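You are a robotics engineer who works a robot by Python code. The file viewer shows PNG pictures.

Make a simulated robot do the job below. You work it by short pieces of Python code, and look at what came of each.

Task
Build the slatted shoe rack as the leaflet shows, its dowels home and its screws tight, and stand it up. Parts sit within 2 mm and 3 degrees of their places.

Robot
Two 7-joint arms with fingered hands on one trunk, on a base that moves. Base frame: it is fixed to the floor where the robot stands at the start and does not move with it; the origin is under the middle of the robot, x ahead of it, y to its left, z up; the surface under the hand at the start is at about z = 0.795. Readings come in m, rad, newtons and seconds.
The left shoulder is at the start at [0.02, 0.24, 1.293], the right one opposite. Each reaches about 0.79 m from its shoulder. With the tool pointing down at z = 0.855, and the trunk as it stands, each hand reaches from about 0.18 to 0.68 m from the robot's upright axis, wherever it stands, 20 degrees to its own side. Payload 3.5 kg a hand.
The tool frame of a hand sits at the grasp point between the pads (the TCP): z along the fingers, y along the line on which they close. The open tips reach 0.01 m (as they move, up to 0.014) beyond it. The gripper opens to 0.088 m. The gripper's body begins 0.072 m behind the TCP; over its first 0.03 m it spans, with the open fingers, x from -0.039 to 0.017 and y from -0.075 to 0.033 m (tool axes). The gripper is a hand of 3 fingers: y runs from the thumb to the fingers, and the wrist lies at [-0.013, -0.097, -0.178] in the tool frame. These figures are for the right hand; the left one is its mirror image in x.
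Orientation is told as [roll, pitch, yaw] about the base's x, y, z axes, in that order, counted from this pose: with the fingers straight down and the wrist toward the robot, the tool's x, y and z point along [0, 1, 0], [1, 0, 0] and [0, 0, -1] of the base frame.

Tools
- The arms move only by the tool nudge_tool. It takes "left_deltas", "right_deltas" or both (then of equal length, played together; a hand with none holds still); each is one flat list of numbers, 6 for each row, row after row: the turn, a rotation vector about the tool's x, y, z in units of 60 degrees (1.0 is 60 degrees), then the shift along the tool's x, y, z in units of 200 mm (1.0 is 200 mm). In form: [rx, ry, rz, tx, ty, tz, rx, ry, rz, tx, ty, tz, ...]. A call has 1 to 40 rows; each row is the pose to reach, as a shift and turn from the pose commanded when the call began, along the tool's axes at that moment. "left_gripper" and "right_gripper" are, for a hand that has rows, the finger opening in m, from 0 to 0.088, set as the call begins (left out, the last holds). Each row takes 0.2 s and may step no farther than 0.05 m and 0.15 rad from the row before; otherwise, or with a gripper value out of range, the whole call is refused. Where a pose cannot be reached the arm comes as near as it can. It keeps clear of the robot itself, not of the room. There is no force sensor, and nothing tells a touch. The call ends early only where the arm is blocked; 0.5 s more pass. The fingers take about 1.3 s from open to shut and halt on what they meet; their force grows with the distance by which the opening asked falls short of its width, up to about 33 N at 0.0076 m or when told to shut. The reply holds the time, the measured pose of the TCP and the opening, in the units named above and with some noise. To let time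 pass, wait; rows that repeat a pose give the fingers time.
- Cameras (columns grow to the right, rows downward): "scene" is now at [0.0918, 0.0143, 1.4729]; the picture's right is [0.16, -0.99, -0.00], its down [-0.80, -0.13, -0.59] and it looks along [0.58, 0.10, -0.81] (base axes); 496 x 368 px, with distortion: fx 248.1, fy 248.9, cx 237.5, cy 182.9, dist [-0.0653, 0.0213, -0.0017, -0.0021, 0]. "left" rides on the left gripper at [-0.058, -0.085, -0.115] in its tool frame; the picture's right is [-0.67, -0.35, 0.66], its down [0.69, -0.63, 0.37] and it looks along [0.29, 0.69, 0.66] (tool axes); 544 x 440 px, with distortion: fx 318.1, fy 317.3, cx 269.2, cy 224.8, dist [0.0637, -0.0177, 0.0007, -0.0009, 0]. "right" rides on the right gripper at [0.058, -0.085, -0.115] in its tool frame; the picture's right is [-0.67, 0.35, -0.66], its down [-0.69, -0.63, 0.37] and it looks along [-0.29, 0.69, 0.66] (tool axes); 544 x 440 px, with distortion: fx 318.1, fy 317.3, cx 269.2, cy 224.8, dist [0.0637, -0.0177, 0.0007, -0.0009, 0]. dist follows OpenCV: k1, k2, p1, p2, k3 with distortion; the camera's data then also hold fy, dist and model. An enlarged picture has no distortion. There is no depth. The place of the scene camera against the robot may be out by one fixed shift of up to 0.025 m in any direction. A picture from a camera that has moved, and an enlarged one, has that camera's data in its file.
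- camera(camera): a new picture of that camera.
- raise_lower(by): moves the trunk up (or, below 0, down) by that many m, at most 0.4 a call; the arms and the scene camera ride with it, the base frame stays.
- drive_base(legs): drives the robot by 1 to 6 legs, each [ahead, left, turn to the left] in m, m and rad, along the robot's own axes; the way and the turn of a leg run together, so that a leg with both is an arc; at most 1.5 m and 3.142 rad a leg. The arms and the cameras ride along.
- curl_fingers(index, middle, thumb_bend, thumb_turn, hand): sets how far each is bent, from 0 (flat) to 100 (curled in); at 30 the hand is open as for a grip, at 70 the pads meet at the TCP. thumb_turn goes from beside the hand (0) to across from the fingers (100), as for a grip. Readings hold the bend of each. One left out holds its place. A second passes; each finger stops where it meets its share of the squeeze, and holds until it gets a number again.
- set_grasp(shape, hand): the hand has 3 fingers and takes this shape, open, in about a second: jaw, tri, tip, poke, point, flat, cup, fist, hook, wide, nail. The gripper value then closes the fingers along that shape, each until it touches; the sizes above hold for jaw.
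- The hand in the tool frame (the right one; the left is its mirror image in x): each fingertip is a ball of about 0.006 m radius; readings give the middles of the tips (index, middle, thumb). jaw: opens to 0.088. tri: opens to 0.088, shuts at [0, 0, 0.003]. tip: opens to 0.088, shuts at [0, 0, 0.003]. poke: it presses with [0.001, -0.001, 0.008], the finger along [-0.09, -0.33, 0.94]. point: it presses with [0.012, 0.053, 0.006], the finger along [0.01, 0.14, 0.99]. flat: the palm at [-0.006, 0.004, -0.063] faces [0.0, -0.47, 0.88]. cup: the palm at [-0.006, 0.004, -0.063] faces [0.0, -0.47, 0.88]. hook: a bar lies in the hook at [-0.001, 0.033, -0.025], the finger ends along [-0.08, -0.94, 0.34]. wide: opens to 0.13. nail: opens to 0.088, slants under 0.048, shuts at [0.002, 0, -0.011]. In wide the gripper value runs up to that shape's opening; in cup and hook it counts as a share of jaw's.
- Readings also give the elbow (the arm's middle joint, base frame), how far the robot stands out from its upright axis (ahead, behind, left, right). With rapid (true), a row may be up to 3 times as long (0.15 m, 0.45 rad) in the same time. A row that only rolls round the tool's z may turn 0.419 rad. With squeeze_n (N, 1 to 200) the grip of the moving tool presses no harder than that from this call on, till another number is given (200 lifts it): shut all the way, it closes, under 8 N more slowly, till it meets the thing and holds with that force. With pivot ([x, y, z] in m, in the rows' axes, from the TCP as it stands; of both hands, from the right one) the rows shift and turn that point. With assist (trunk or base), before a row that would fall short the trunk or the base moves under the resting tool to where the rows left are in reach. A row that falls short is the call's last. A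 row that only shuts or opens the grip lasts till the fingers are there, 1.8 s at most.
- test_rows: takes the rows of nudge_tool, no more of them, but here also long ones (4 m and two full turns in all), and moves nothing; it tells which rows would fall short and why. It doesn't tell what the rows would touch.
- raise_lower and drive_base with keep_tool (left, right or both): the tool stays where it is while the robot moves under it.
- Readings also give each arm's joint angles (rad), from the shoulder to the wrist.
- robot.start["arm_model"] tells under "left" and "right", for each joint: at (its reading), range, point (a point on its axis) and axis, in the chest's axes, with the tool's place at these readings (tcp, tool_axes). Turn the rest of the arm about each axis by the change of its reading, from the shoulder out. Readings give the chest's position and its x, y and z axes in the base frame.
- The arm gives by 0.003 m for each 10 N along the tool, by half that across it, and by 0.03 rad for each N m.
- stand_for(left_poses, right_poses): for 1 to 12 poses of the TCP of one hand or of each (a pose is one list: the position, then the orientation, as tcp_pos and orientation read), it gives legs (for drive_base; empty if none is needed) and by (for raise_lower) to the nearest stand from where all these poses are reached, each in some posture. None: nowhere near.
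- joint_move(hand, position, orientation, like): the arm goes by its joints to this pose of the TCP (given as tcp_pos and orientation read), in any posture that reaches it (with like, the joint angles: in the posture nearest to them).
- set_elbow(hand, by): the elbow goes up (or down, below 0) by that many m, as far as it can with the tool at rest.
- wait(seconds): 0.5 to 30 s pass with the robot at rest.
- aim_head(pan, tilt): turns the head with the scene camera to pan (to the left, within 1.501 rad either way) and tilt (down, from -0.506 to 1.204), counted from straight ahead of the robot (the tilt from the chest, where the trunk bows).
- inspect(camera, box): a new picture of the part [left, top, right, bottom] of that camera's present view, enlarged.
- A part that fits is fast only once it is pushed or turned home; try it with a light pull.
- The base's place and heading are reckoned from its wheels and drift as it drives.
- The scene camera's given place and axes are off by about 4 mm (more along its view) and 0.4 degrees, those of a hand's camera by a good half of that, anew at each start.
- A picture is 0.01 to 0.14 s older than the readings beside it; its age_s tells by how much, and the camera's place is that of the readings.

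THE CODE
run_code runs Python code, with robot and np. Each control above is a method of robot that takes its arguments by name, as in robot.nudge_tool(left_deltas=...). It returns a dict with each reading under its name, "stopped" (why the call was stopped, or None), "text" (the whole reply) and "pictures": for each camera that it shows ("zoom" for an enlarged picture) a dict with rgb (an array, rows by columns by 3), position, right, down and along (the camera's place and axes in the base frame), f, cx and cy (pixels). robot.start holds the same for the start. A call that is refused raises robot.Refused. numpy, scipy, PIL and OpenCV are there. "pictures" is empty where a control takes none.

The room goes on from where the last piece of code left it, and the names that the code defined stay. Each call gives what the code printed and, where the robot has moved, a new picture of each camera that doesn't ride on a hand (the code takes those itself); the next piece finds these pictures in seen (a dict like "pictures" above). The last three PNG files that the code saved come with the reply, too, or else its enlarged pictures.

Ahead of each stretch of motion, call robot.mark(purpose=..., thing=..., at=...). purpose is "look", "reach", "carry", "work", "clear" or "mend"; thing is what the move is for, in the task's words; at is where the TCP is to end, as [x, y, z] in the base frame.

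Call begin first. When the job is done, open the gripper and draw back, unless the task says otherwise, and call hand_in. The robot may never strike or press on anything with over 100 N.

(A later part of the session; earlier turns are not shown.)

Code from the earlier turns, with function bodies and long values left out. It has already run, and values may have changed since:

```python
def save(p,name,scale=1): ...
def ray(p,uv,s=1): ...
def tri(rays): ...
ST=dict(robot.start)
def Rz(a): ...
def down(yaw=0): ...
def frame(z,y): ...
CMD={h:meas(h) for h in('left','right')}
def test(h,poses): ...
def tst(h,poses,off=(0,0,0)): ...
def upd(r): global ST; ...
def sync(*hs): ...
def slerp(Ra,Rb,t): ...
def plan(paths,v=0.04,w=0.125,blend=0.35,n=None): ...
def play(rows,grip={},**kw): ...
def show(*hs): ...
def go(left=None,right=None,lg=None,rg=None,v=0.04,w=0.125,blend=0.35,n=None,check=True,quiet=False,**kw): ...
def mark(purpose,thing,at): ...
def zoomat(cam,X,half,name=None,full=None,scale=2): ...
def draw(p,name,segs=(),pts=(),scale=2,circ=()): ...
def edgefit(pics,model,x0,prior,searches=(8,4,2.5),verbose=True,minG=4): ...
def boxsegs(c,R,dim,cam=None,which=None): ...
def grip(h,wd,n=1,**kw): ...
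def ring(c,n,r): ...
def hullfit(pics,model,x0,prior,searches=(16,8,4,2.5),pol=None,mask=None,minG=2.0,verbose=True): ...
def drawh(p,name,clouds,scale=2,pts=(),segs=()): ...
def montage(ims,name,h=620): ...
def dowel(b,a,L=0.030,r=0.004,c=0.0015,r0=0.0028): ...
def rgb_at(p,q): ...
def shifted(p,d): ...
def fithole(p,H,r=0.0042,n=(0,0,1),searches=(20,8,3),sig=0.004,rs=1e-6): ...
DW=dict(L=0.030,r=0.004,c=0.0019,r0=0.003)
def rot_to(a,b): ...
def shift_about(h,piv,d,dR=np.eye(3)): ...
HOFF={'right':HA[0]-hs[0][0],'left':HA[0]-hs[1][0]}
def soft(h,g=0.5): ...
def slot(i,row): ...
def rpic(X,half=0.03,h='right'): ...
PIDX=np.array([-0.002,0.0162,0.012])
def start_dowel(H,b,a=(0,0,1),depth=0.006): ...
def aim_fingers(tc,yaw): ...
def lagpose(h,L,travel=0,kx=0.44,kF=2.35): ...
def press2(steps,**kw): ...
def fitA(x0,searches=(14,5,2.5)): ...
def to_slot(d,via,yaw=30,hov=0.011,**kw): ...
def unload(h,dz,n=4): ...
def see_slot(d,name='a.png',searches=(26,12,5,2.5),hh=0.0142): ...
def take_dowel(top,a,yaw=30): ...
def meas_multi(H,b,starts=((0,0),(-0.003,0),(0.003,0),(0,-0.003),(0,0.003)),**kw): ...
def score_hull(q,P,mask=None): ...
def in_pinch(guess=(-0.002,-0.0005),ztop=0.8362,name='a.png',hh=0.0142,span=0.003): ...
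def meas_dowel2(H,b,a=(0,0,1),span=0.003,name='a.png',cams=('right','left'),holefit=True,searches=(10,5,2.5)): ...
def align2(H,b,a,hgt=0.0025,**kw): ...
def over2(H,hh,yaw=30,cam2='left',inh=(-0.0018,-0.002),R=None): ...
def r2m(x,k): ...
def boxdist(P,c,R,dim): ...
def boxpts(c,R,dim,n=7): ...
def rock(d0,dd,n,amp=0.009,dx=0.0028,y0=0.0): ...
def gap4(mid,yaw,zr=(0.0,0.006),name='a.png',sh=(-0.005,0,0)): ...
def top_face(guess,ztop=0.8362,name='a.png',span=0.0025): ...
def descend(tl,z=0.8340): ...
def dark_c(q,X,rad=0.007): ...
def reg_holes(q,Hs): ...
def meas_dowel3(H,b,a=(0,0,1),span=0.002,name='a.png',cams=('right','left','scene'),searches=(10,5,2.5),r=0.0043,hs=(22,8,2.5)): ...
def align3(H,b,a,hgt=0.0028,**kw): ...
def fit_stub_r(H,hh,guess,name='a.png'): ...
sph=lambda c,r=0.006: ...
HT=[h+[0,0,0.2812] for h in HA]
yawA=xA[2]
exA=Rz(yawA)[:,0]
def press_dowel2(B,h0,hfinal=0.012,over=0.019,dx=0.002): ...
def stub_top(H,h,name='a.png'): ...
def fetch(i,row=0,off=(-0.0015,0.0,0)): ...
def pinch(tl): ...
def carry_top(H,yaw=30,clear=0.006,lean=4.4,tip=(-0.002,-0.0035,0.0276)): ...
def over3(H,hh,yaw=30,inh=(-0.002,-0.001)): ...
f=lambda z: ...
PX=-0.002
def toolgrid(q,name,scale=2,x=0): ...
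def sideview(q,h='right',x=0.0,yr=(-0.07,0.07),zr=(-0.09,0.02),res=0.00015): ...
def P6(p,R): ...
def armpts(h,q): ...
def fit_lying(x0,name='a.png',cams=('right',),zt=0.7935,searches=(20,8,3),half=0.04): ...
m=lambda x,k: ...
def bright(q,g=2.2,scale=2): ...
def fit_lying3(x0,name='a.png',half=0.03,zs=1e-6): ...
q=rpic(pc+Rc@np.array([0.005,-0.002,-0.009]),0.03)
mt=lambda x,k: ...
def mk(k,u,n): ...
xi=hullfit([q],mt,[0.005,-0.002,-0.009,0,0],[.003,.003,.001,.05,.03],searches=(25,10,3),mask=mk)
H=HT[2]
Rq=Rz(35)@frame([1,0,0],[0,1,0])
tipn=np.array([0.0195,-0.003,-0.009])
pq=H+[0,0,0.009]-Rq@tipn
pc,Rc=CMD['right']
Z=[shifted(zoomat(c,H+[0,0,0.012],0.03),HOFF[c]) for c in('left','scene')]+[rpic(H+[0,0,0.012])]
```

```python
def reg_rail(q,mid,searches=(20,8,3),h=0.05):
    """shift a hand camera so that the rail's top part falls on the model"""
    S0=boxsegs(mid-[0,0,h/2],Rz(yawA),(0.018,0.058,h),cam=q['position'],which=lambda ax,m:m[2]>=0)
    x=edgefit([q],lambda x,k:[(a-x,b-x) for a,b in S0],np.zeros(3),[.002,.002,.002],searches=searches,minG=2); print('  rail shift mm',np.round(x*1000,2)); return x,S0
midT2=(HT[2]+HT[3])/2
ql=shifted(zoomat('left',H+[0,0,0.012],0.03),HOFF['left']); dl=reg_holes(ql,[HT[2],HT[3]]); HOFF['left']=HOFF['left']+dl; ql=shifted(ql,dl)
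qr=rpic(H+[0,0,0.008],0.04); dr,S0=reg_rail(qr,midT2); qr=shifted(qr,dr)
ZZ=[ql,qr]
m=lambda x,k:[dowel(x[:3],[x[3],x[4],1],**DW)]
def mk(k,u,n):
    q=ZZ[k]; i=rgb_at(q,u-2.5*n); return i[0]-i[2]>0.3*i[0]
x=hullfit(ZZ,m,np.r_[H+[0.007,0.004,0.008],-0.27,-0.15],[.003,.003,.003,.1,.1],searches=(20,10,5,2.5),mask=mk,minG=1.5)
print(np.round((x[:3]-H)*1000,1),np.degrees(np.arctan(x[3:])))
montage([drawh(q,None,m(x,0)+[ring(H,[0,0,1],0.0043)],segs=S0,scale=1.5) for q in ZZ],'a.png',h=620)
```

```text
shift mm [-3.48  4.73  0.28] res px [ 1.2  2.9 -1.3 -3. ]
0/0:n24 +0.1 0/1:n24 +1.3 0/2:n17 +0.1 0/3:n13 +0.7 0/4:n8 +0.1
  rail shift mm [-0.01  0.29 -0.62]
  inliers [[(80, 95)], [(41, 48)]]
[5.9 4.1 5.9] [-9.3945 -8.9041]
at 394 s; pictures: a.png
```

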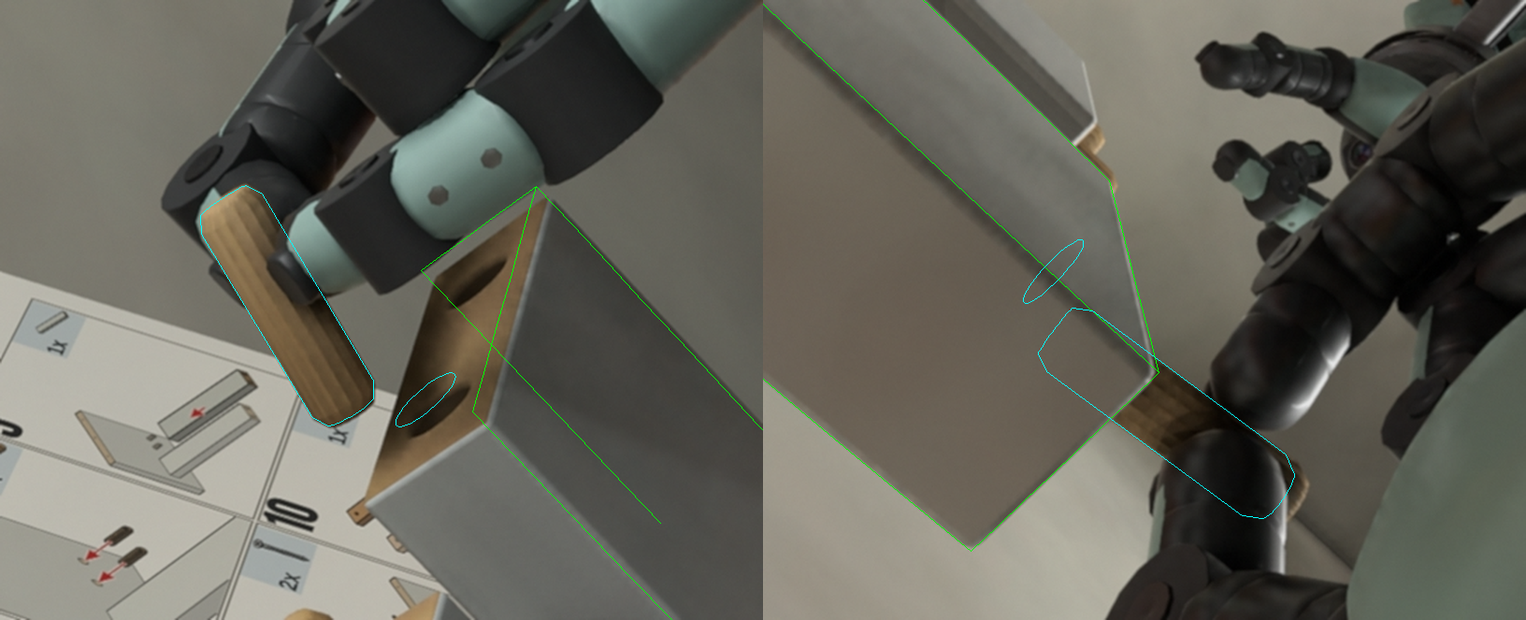

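```python
HOFF['left']=np.array([-0.0015,-0.001,0.0008])
def meas_nail(H,mid,b,a,name='a.png',searches=(14,7,3),useS=False):
    ql=shifted(zoomat('left',H+[0,0,0.010],0.035),HOFF['left']); dl,Sl=reg_rail(ql,mid,h=0.03); HOFF['left']=HOFF['left']+dl; ql=shifted(ql,dl)
    try:
        Hh,_=fithole(ql,H,r=0.0043,searches=(6,3),sig=0.001); print('  hole resid',np.round((Hh-H)*1000,2))
    except Exception as e: pass
    qr=rpic(H+[0,0,0.008],0.04); dr,Sr=reg_rail(qr,mid); qr=shifted(qr,dr)
    ZZ=[ql,qr]; SS=[Sl,Sr]
    m=lambda x,k:[dowel(x[:3],[x[3],x[4],1],**DW)]
    def mk(k,u,n):
        q=ZZ[k]; i=rgb_at(q,u-2.5*n); return i[0]-i[2]>0.3*i[0]
    x=hullfit(ZZ,m,np.r_[b,np.array(a[:2])/a[2]],[.003,.003,.003,.1,.1],searches=searches,mask=mk,minG=1.5)
    print('tip - hole',np.round((x[:3]-H)*1000,1),'tilt',np.degrees(np.arctan(x[3:])))
    montage([drawh(q,None,m(x,0)+[ring(H,[0,0,1],0.0043)],segs=S,scale=1.5) for q,S in zip(ZZ,SS)],name,h=620)
    return x[:3],np.r_[x[3:],1]
b,a=meas_nail(H,midT2,H+[0.007,0.004,0.008],[-0.17,-0.15,1],searches=(20,10,5,2.5))
```

```text
0/0:n24 -0.5 0/1:n24 +0.2 0/2:n24 -0.7 0/3:n24 +0.2 0/4:n24 +0.3 0/5:n24 -0.8 0/6:n17 +0.3
  rail shift mm [-3.38  6.3   3.33]
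  inliers [[(16, 16)]]
  hole resid [0.19 0.25 0.  ]
0/0:n24 +0.1 0/1:n24 +1.3 0/2:n17 +0.1 0/3:n13 +0.6 0/4:n8 +0.2
  rail shift mm [-0.    0.3  -0.62]
  inliers [[(75, 96)], [(45, 55)]]
tip - hole [6.2 5.3 8. ] tilt [-9.4457 -8.553 ]
at 394 s; pictures: a.png
```

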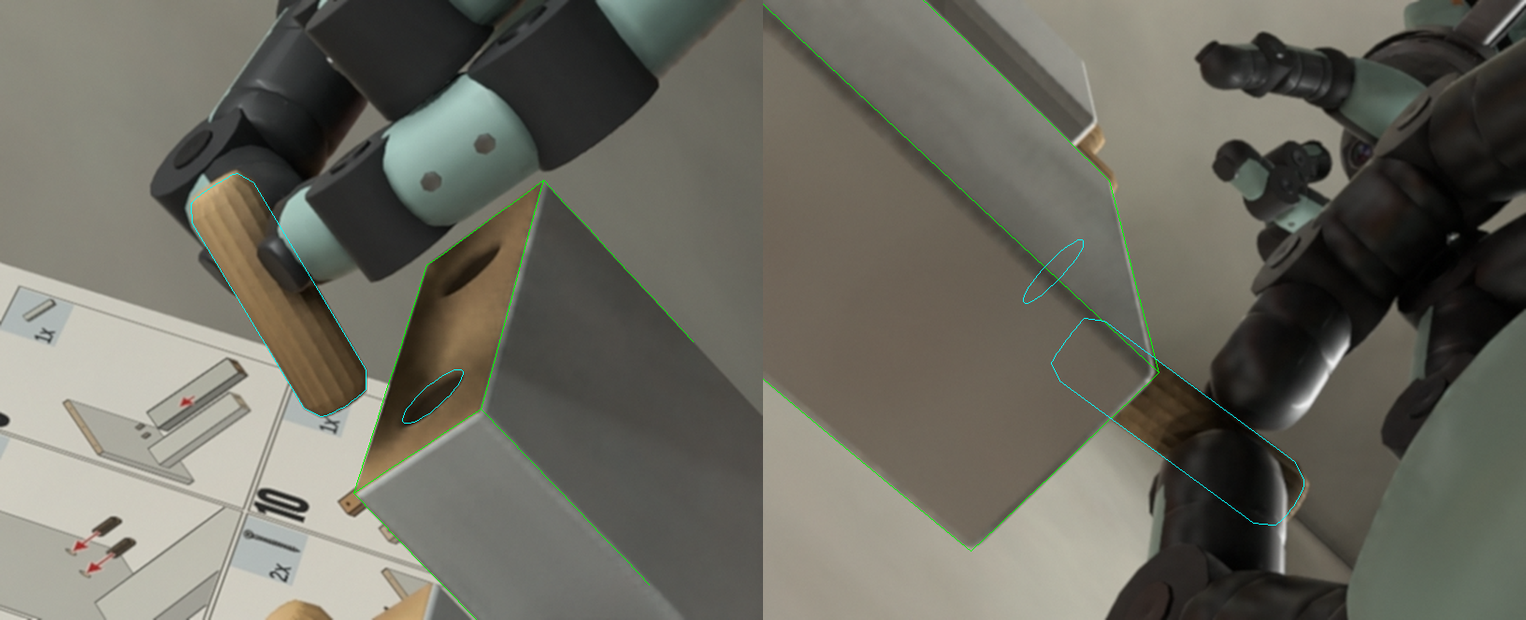

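```python
nb=H+[0,0,0.003]
go(right=[shift_about('right',b,nb-b,rot_to(a,[0,0,1]))],n=4,quiet=True); show('right')
b,a=meas_nail(H,midT2,nb,[0,0,1],searches=(14,7,3))
```

```text
right pos [0.5294 0.0949 1.1158] err mm [-0.2  1.3  0.4] rot err deg [ 0.11  0.05 -0.19] w 0.0024 t 394.9
0/0:n12 -0.4 0/1:n24 +0.1 0/2:n24 -1.0 0/3:n20 +0.1 0/4:n24 +0.1 0/5:n24 -0.8 0/6:n17 +0.2
  rail shift mm [-0.01  0.38  0.15]
  inliers [[(15, 26)]]
  hole resid [ 0.17 -0.03  0.  ]
0/0:n24 +0.1 0/1:n24 +0.7 0/2:n12 -0.0 0/3:n16 +0.1 0/4:n5 +2.7
  rail shift mm [ 0.74  2.54 -0.35]
  inliers [[(70, 95)], [(95, 101)]]
tip - hole [ 0.1 -0.4  3.2] tilt [-0.5034  1.2877]
at 395 s; pictures: scene, a.png
```

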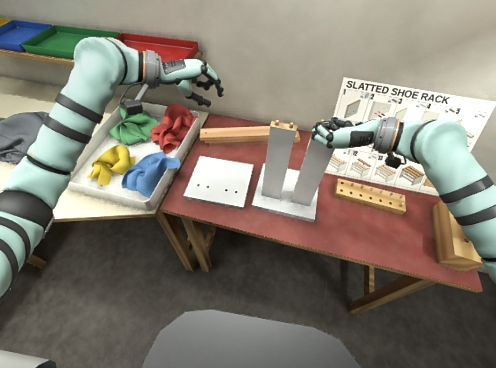

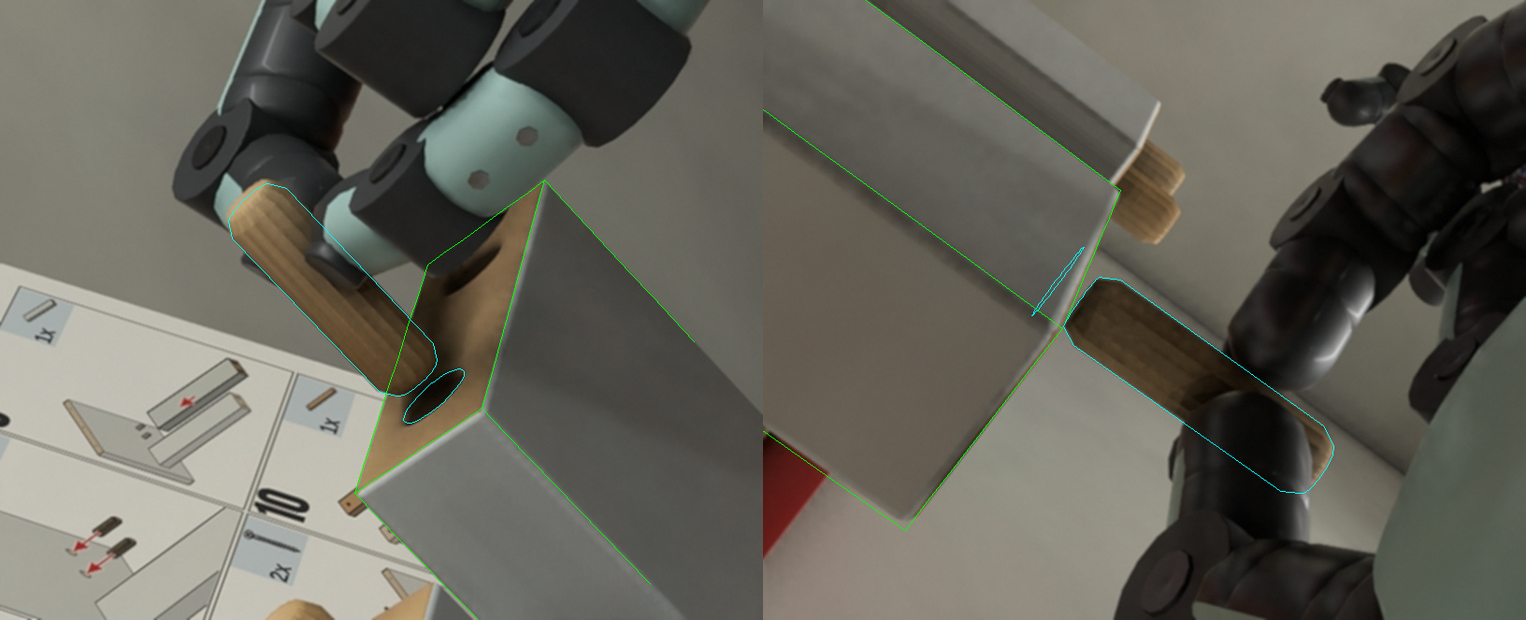

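```python
start_dowel(H,b,a,depth=0.0055); hh=stub_top(H,0.027,name='a.png'); save(rpic(H+[0,0,0.012],0.035),'b.png',1.5)
```

```text
right pos [0.5299 0.0955 1.1079] err mm [0.2 2.  1. ] rot err deg [ 0.28 -0.12  0.16] w 0.0021 t 396.3
score 69 shift [0.1 0.5] stands out mm 28.08
at 396 s; pictures: scene, a.png, b.png
```

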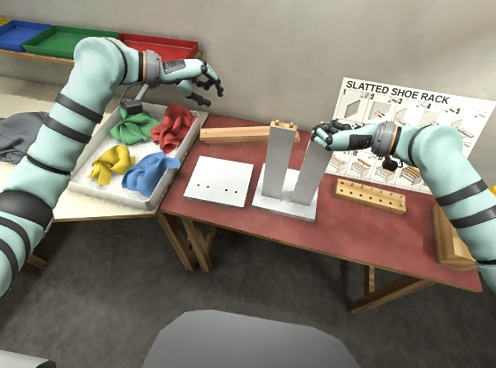

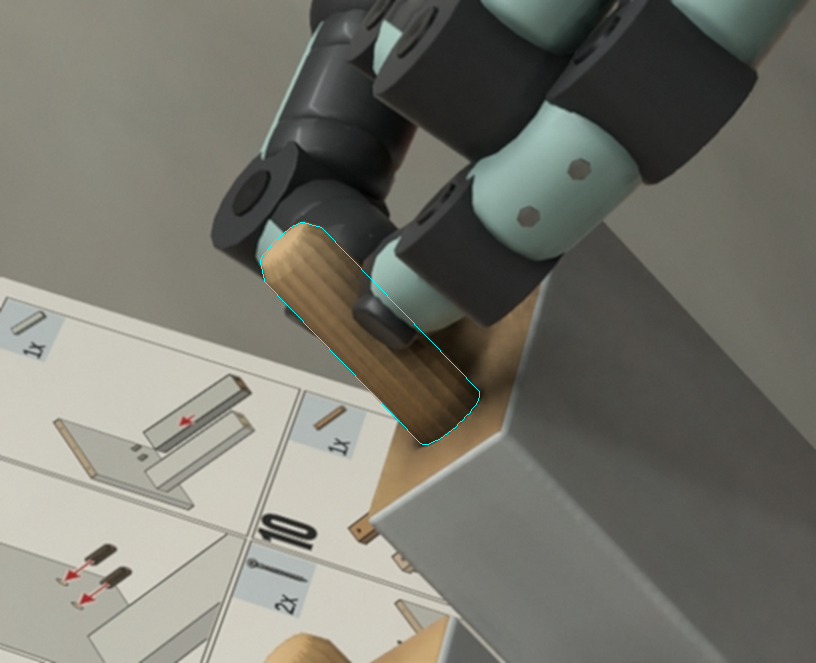

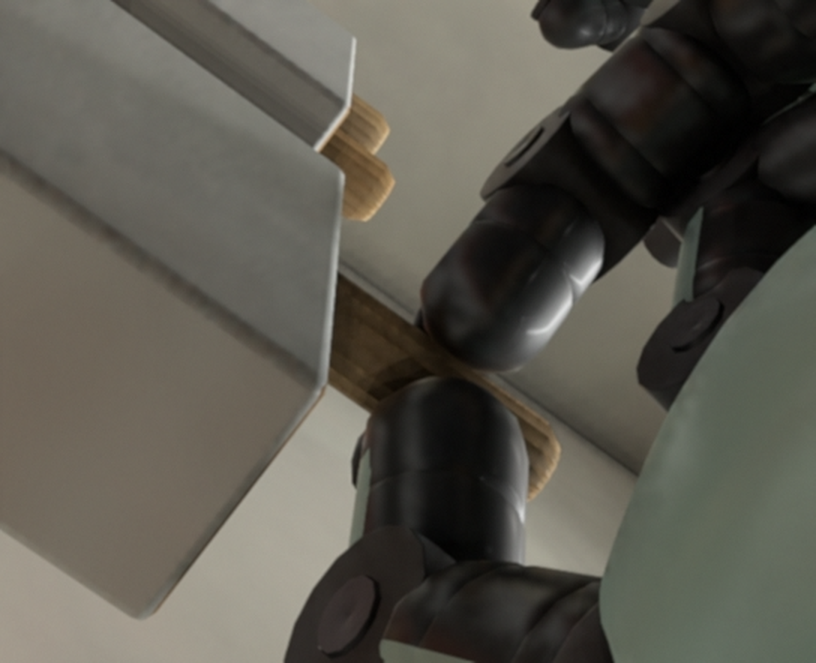

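```python
pc,Rc=CMD['right']
play({'right':[(pc+[0,0,-z],Rc) for z in(0.0002,0.0005,0.0015,0.0025,0.0032)]},{'right':0.0},squeeze_n=12); show('right')
hh=stub_top(H,0.027,name='a.png'); save(rpic(H+[0,0,0.012],0.035),'b.png',1.5)
```

```text
right pos [0.5287 0.0942 1.1071] err mm [-1.   0.7  3.4] rot err deg [ 0.28 -0.12  0.16] w 0.0012 t 397.4
score 66 shift [0.1 0.6] stands out mm 26.48
at 397 s; pictures: scene, a.png, b.png
```

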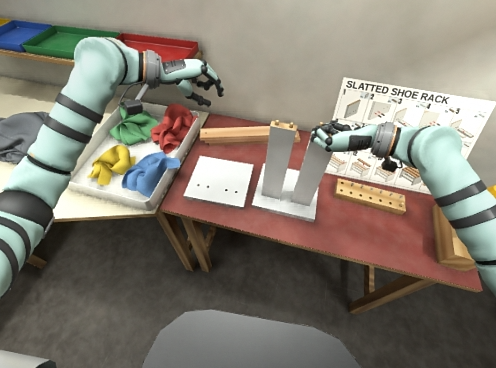

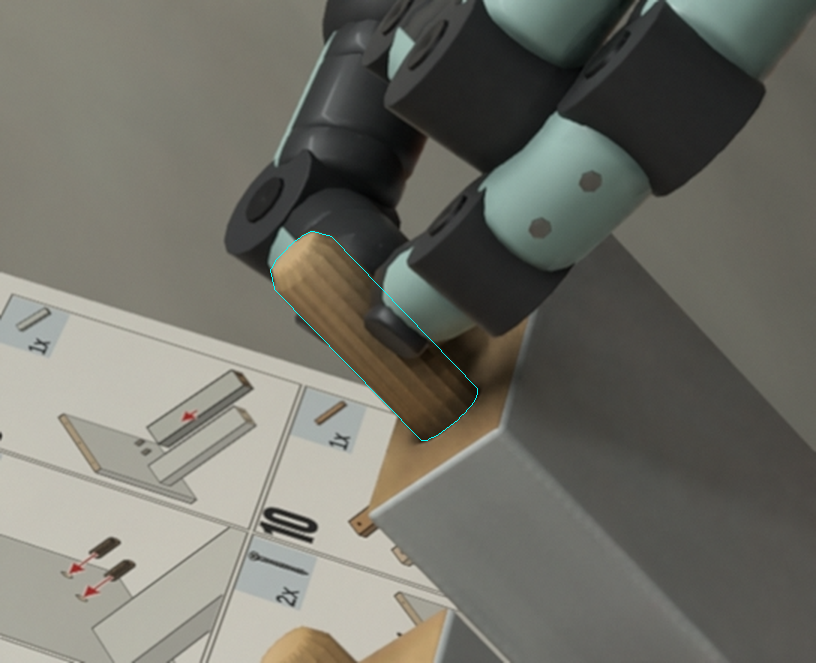

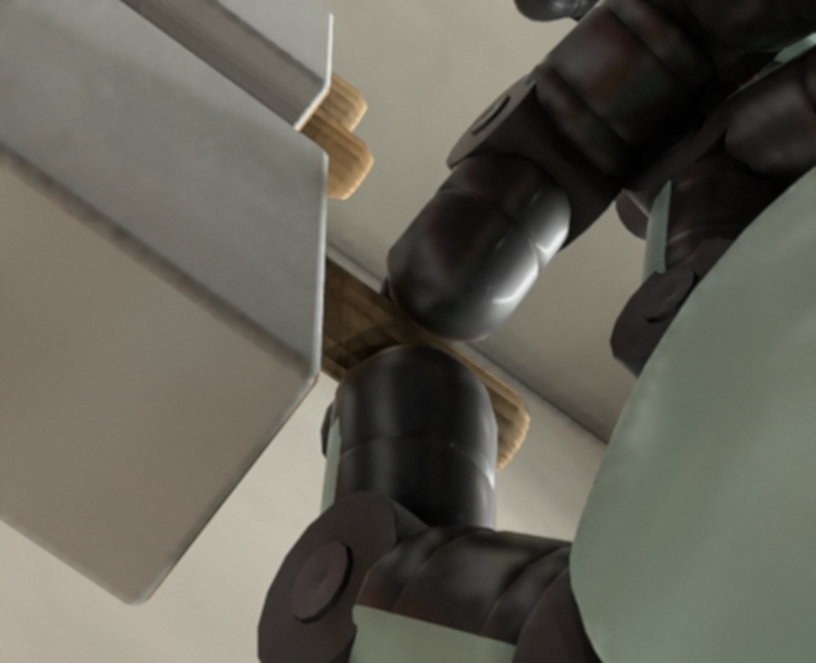

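```python
pc,Rc=CMD['right']; play({'right':[(pc+[0,0,0.002],Rc)]})
grip('right',0.024,n=1)
R=down(30); tg=H+[0.0015,-0.001,hh]-R@PIDX+[0,0,0.003]; mark('reach','dowel',tg)
pc,Rc=CMD['right']
go(right=[(pc+[0,0,0.03],Rc),(tg+[0,0,0.03],slerp(Rc,R,0.5)),(tg+[0,0,0.014],R)],blend=0.4,w=0.14)
upd(robot.set_grasp(shape='tip',hand='right')); soft('right',0.3)
go(right=[(tg+[0,0,0.008],R),(tg+[0,0,0.001],R)],rg=0.02,n=6,squeeze_n=30); soft('right',0.3)
B=fit_stub_r(H,hh,(-0.002,0.016)); stub_top(H,hh,name='b.png')
```

```text
right pos [0.5286 0.094  1.1072] err mm [-1.1  0.5  1.5] rot err deg [0.14 0.06 0.1 ] w 0.0231 t 399.5
[[0.0015, 0.0177, -0.0102], [-0.0065, -0.0032, -0.0395], [0.0018, -0.0174, -0.0106]] [70.0, 93.0, 50.0, 100.0]
right pos [0.5124 0.0827 1.1497] err mm [-0.5  1.7  1.5] rot err deg [-0.32  0.21 -0.09] w 0.024 t 403.2
right pos [0.513  0.0821 1.135 ] err mm [ 0.1  1.1 -0.2] rot err deg [0.25 0.14 0.02] w 0.019 t 405.8
score 70 dowel in tool [-0.0023  0.0141  0.0159]
score 75 shift [0.2 0.6] stands out mm 26.46
at 406 s; pictures: scene, a.png, b.png
```

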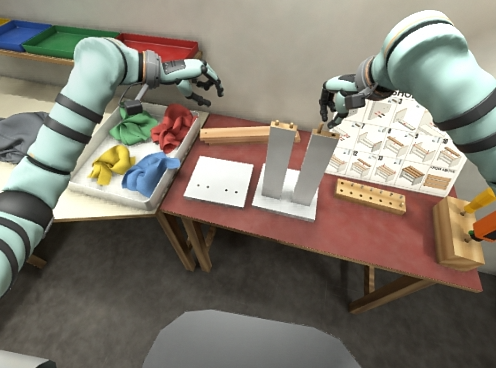

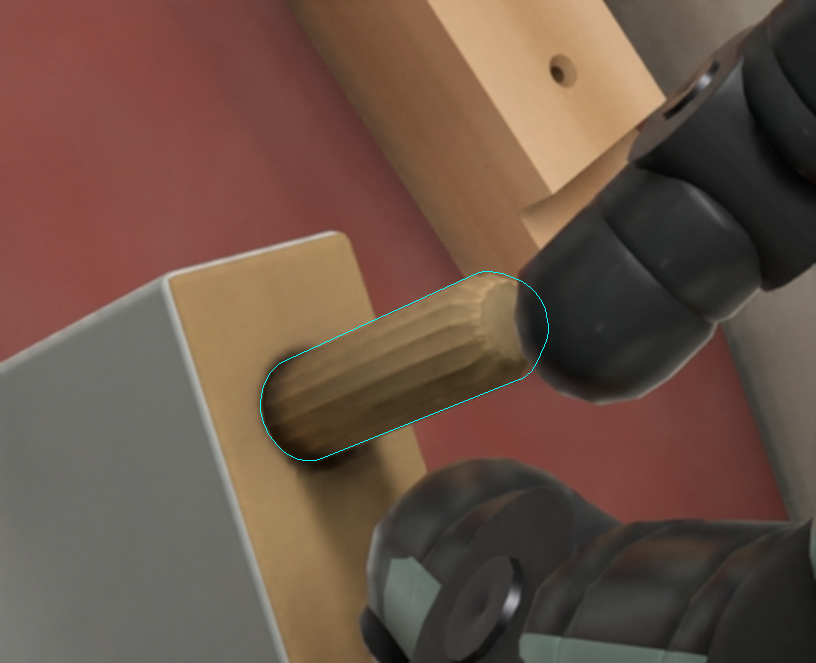

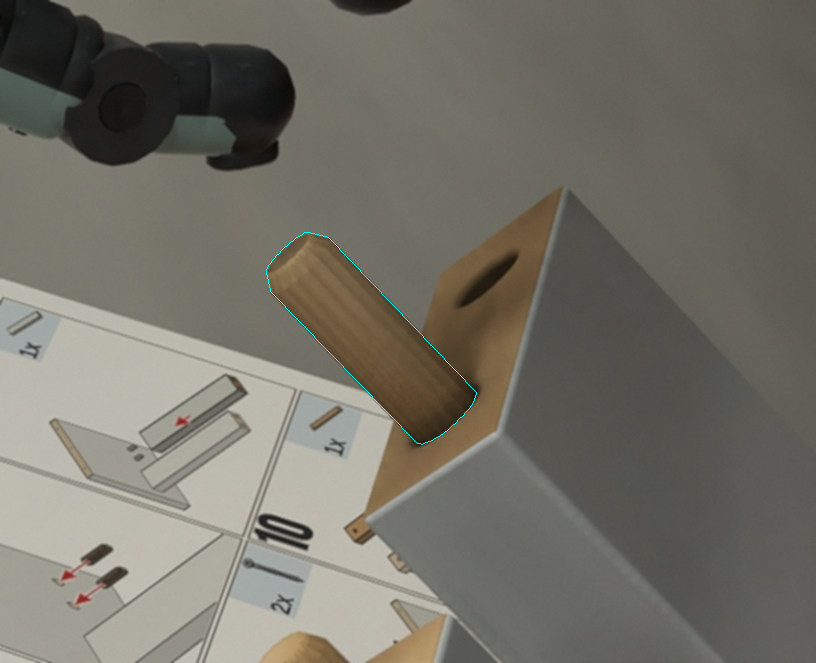

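```python
print(ST['right_fingertips'])
ql=shifted(zoomat('left',H+[0,0,0.03],0.03),HOFF['left']); dl,_=reg_rail(ql,midT2,h=0.02); ql=shifted(ql,dl)
qr=rpic(H+[0,0,0.03],0.03); qs=zoomat('scene',H+[0,0,0.03],0.03)
montage([draw(ql,None,pts=[H+[0,0,hh]],scale=1.5),draw(qr,None,pts=[B+[0,0,hh],CMD['right'][0]+CMD['right'][1]@np.array([-0.002,0.0162,0.004])],scale=1.5)],'a.png',h=660); draw(qs,'b.png',pts=[H+[0,0,hh]])
```

```text
[[0.001, 0.0099, 0.002], [-0.0065, -0.0032, -0.0395], [-0.0003, -0.012, 0.0005]]
0/0:n24 -0.2 0/1:n24 +1.5 0/2:n24 -0.1 0/3:n18 +0.2 0/4:n24 +0.1 0/5:n18 -0.0
  rail shift mm [-0.8   2.32  0.55]
at 406 s; pictures: a.png, b.png
```

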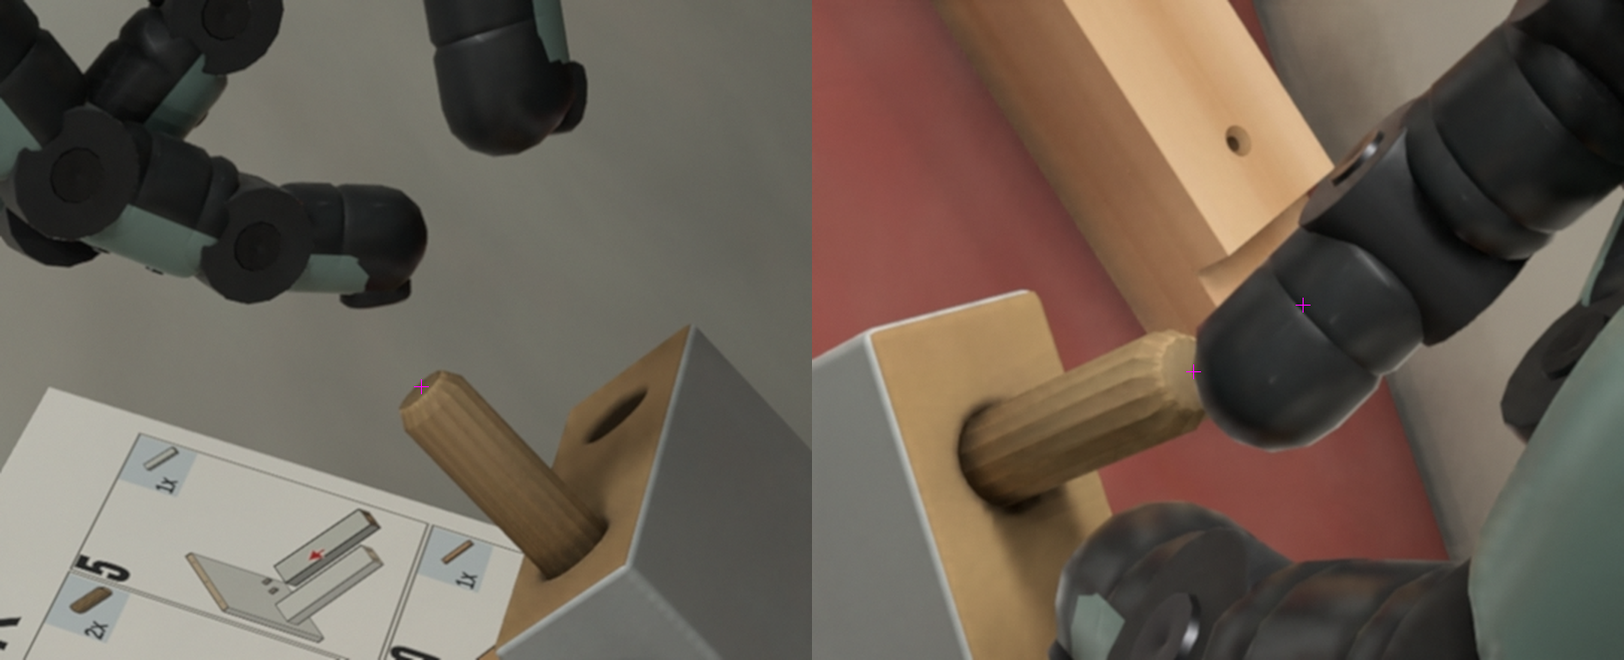

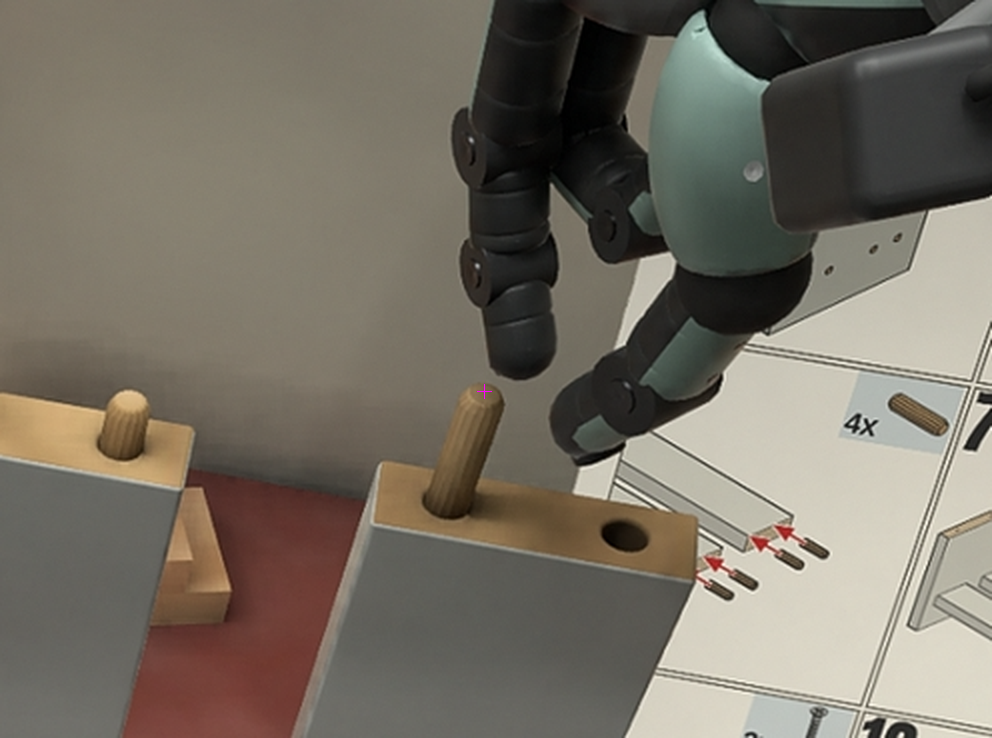

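```python
sh=H-B
qr2=shifted(qr,np.r_[sh[:2],0])
X,e=tri([ray(ql,(380/1.5*816/812,238/1.5*663/660)),ray(qr2,(460/1.5*816/812,374/1.5*663/660)),ray(shifted(qs,np.array([0,0,0.])),(522/2,347/2))]); print(X-(H+[0,0,hh]),np.round(np.array(e)*1000,2))
pc,Rc=CMD['right']; print('ball in tool',Rc.T@(X-np.r_[sh[:2],0]-pc))
```

```text
[-0.0072 -0.002   0.0158] [0.09 0.17 0.08]
ball in tool [-0.0004  0.0069  0.0002]
at 406 s; pictures: none, as the robot has not moved
```

```python
pc,Rc=CMD['right']; t0=pc+[0.0072,0.002,-0.0078]; tg=np.r_[t0[:2],1.0935]; mark('work','dowel',tg+[0,0,0.018])
play({'right':[(t0+[-0.002,-0.0005,0.006],Rc),(t0+[0,0,0.003],Rc)]})
ql=shifted(zoomat('left',H+[0,0,0.03],0.03),HOFF['left']+dl); qs=zoomat('scene',H+[0,0,0.03],0.03)
montage([draw(ql,None,segs=[(H,H+[0,0,0.045])],scale=1.5),draw(qs,None,segs=[(H,H+[0,0,0.045])],scale=1.5)],'a.png',h=620)
```

```text
at 407 s; pictures: scene, a.png
```

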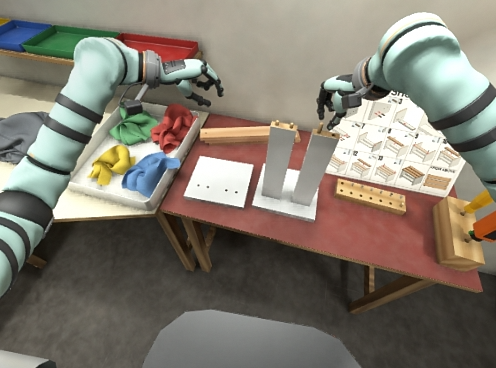

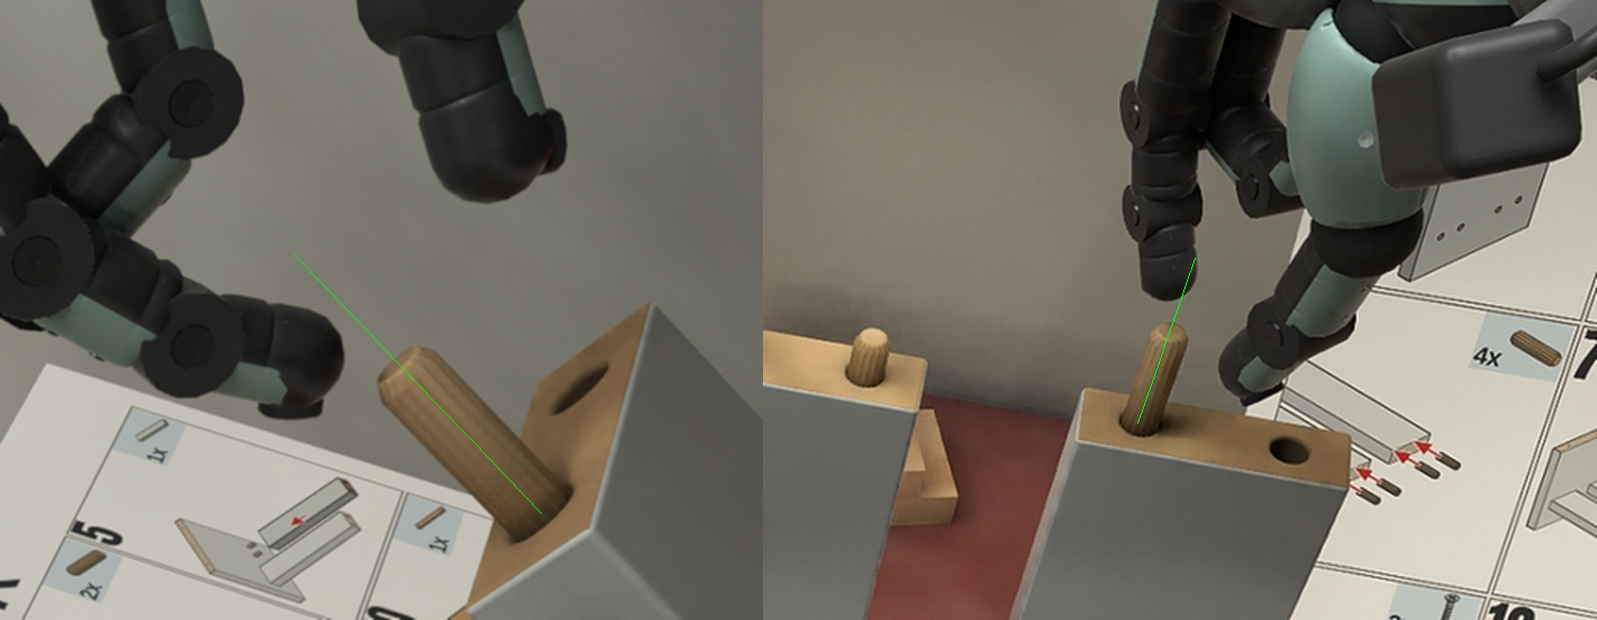

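```python
print(ST['right_fingertips'],ST['right_grip_width'])
X,e=tri([ray(ql,(298/620*440,358/620*440)),ray(qs,((1168-763)/620*368,272/620*368))]); print(X-(H+[0,0,hh]),np.round(np.array(e)*1000,2))
B=fit_stub_r(H,hh,(-0.002,0.009))
```

```text
[[-0.0008, 0.0153, 0.0026], [-0.0063, -0.0027, -0.039], [0.0004, -0.0164, 0.0024]] 0.0189
[0.007  0.0029 0.0092] [0.01 0.01]
score 80 dowel in tool [-0.0001  0.0063  0.0111]
at 407 s; pictures: a.png
```

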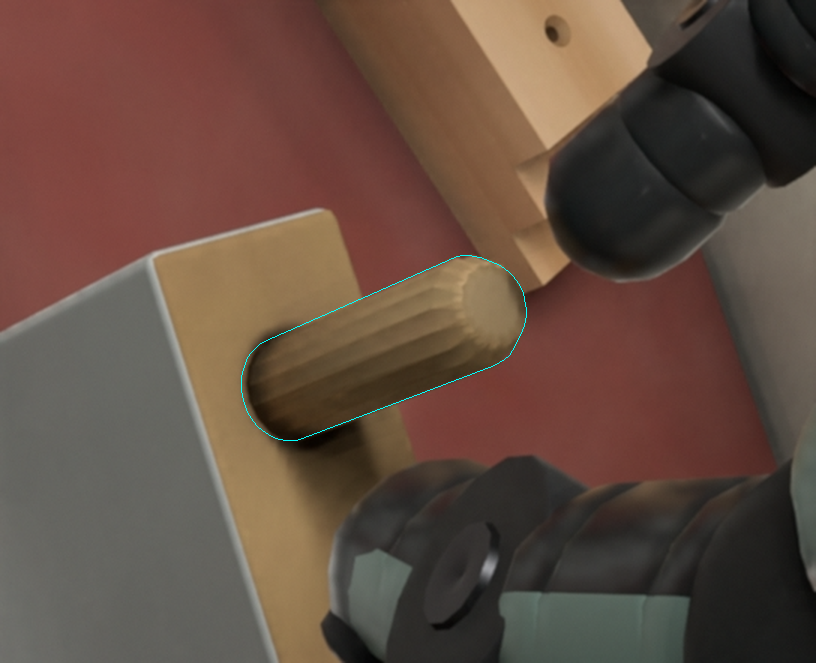

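```python
pc,Rc=CMD['right']; t0=pc+[-0.0074,-0.003,-0.0012]; tg=np.r_[t0[:2],1.0935]
rows=[(pc+[-0.003,-0.0012,0.0018],Rc),(t0+[0,0,0.003],Rc),(t0+[0,0,0.0005],Rc)]
n=10; rows+=[(t0+(tg-t0)*t+exA*0.003*t,Rc) for t in np.linspace(0,1,n+1)[1:]]
play({'right':rows}); show('right'); h3=stub_top(H,0.0115)
```

```text
right pos [0.5148 0.0824 1.112 ] err mm [-0.9  2.4 18.5] rot err deg [ 1.11 -1.41  0.02] w 0.0183 t 409.8
score 31 shift [-1.7  2. ] stands out mm 12.34
at 410 s; pictures: scene, a.png
```

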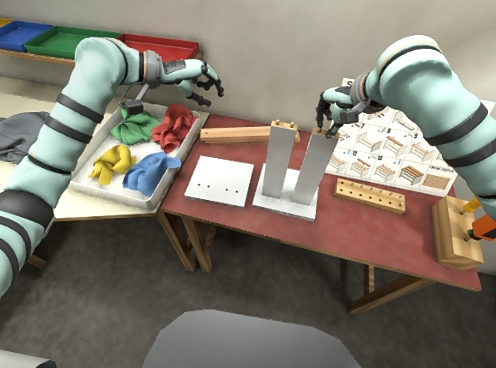

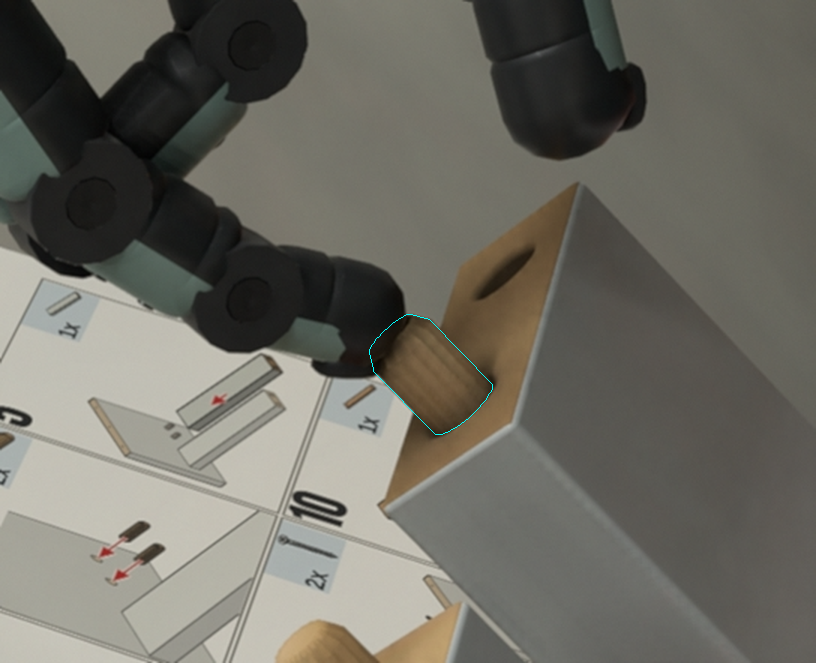

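```python
zoomat('scene',H+[0,0,0.015],0.03,'b.png')
pc,Rc=CMD['right']; play({'right':[(pc+[0,0.0003*z/0.003,-z],Rc) for z in(0.0012,0.0023,0.0032)]}); show('right'); h3=stub_top(H,0.011)
```

```text
right pos [0.5139 0.0836 1.1108] err mm [-1.8  3.3 20.5] rot err deg [ 1.09 -1.49  0.08] w 0.0232 t 410.6
score 30 shift [-1.4  0.6] stands out mm 11.77
at 411 s; pictures: scene, b.png, a.png
```

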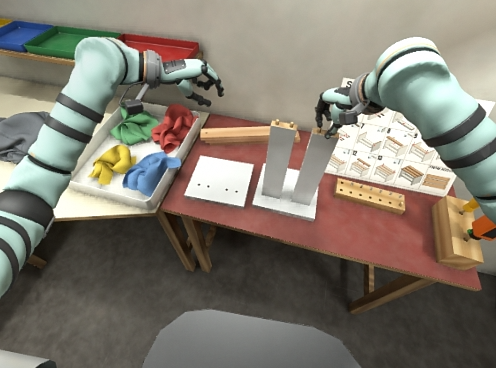

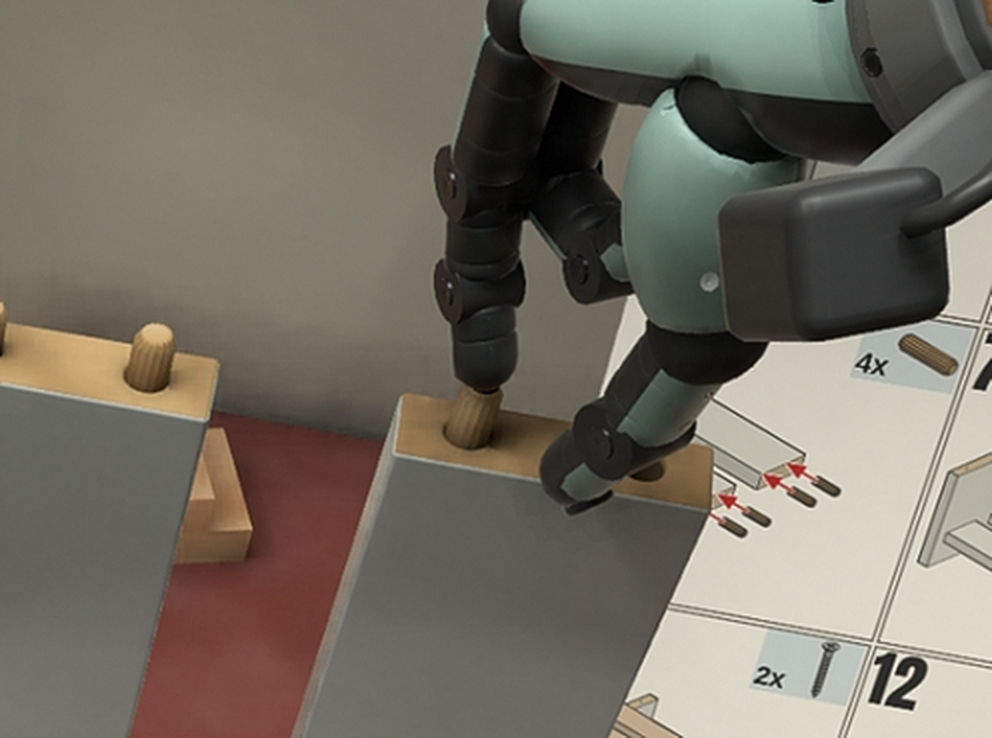

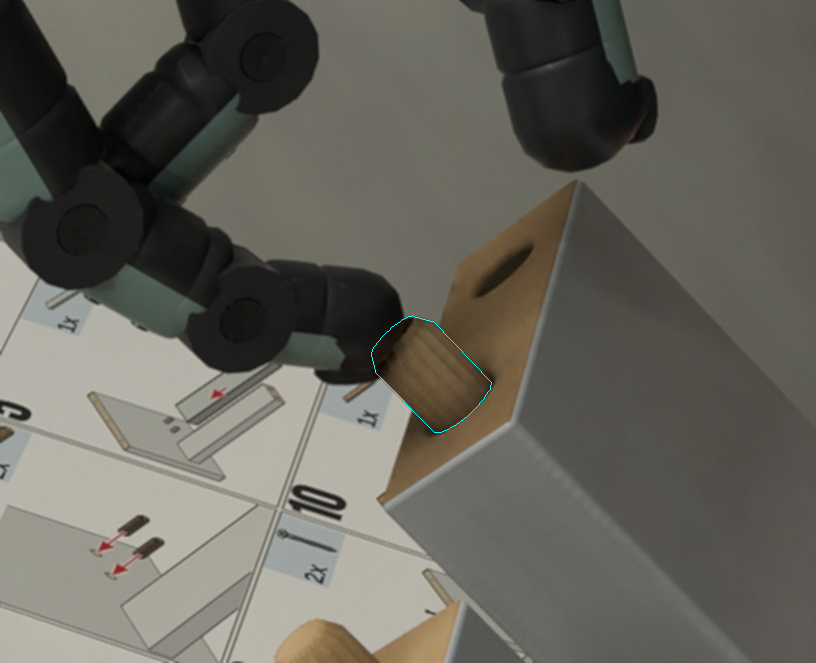

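```python
pc,Rc=CMD['right']; dH=-exA*0.0016
f=lambda z:np.array([0,0,z])-exA*0.003*min(1,z/0.022)
rows=[(pc+f(z),Rc) for z in(0.006,0.014,0.021,0.026)]+[(pc+dH+f(z),Rc) for z in(0.026,0.023,0.019,0.015,0.011,0.007,0.004,0.0018,0.0003)]
play({'right':rows}); show('right'); h3=stub_top(H,0.011)
```

```text
right pos [0.5135 0.084  1.1127] err mm [-0.6  3.5 22.1] rot err deg [ 1.25 -1.66 -0.15] w 0.0195 t 413.9
score 26 shift [-2.   0.6] stands out mm 10.4
at 414 s; pictures: scene, a.png
```

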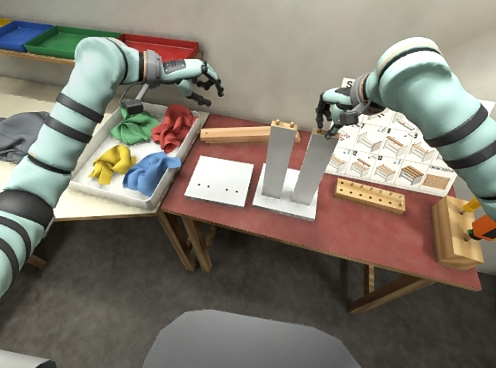

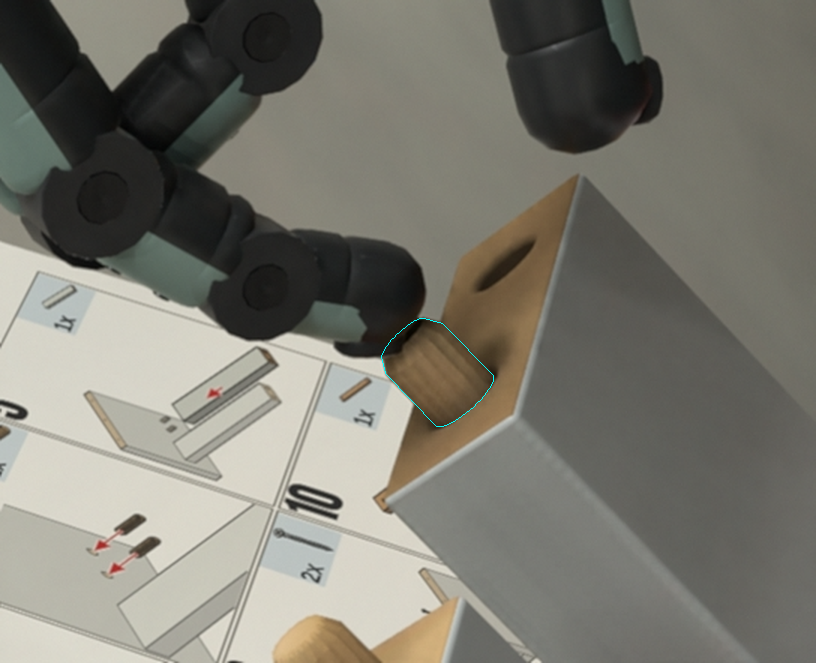

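```python
def fetch(i,row=0,off=(-0.0015,0.0,0),yaw=30):
    pc,Rc=CMD['right']; d=slot(i,row)+off; Rg=down(yaw); g=np.r_[d[:2],0.8340]-Rg@np.array([PX,-0.0007,0])
    mark('reach','dowel',g)
    rows=[(pc+[0,0,z]-exA*0.002*min(1,z/0.02),Rc) for z in(0.006,0.013,0.02,0.03)]
    keep=CMD['right']; CMD['right']=rows[-1]
    rows+=plan({'right':[(pc+[0,-0.01,0.058],Rc),(np.array([0.53,-0.1,1.13]),slerp(Rc,Rg,0.35)),(g+[0,0,0.09],Rg),(g+[0,0,0.010],Rg)]},blend=0.45)['right']; CMD['right']=keep
    t=test('right',rows[:40])
    if 'fall short' in t: print(t); raise RuntimeError
    play({'right':rows}); show('right'); soft('right',0.4)
    return top_face((PX,-0.0007),span=0.0045,name='b.png')
top,tl=fetch(6,off=(-0.002,-0.001,0),yaw=-45)
for i in(0,1,2): stub_top(HT[i],0.0105,name=None)
print(ST['right_elbow'])
```

```text
right pos [ 0.5549 -0.2289  0.844 ] err mm [-0.1  1.3  0. ] rot err deg [-0.    0.16  0.25] w 0.0204 t 418.4
score 3.31 top in tool mm [-3.69  0.79  7.8 ]
score 44 shift [-0.6 -1.7] stands out mm 10.95
score 42 shift [-0.6 -3.1] stands out mm 11.33
score 43 shift [-3.7  3.7] stands out mm 13.76
[0.2069, -0.2245, 1.1015]
at 418 s; pictures: scene, b.png
```

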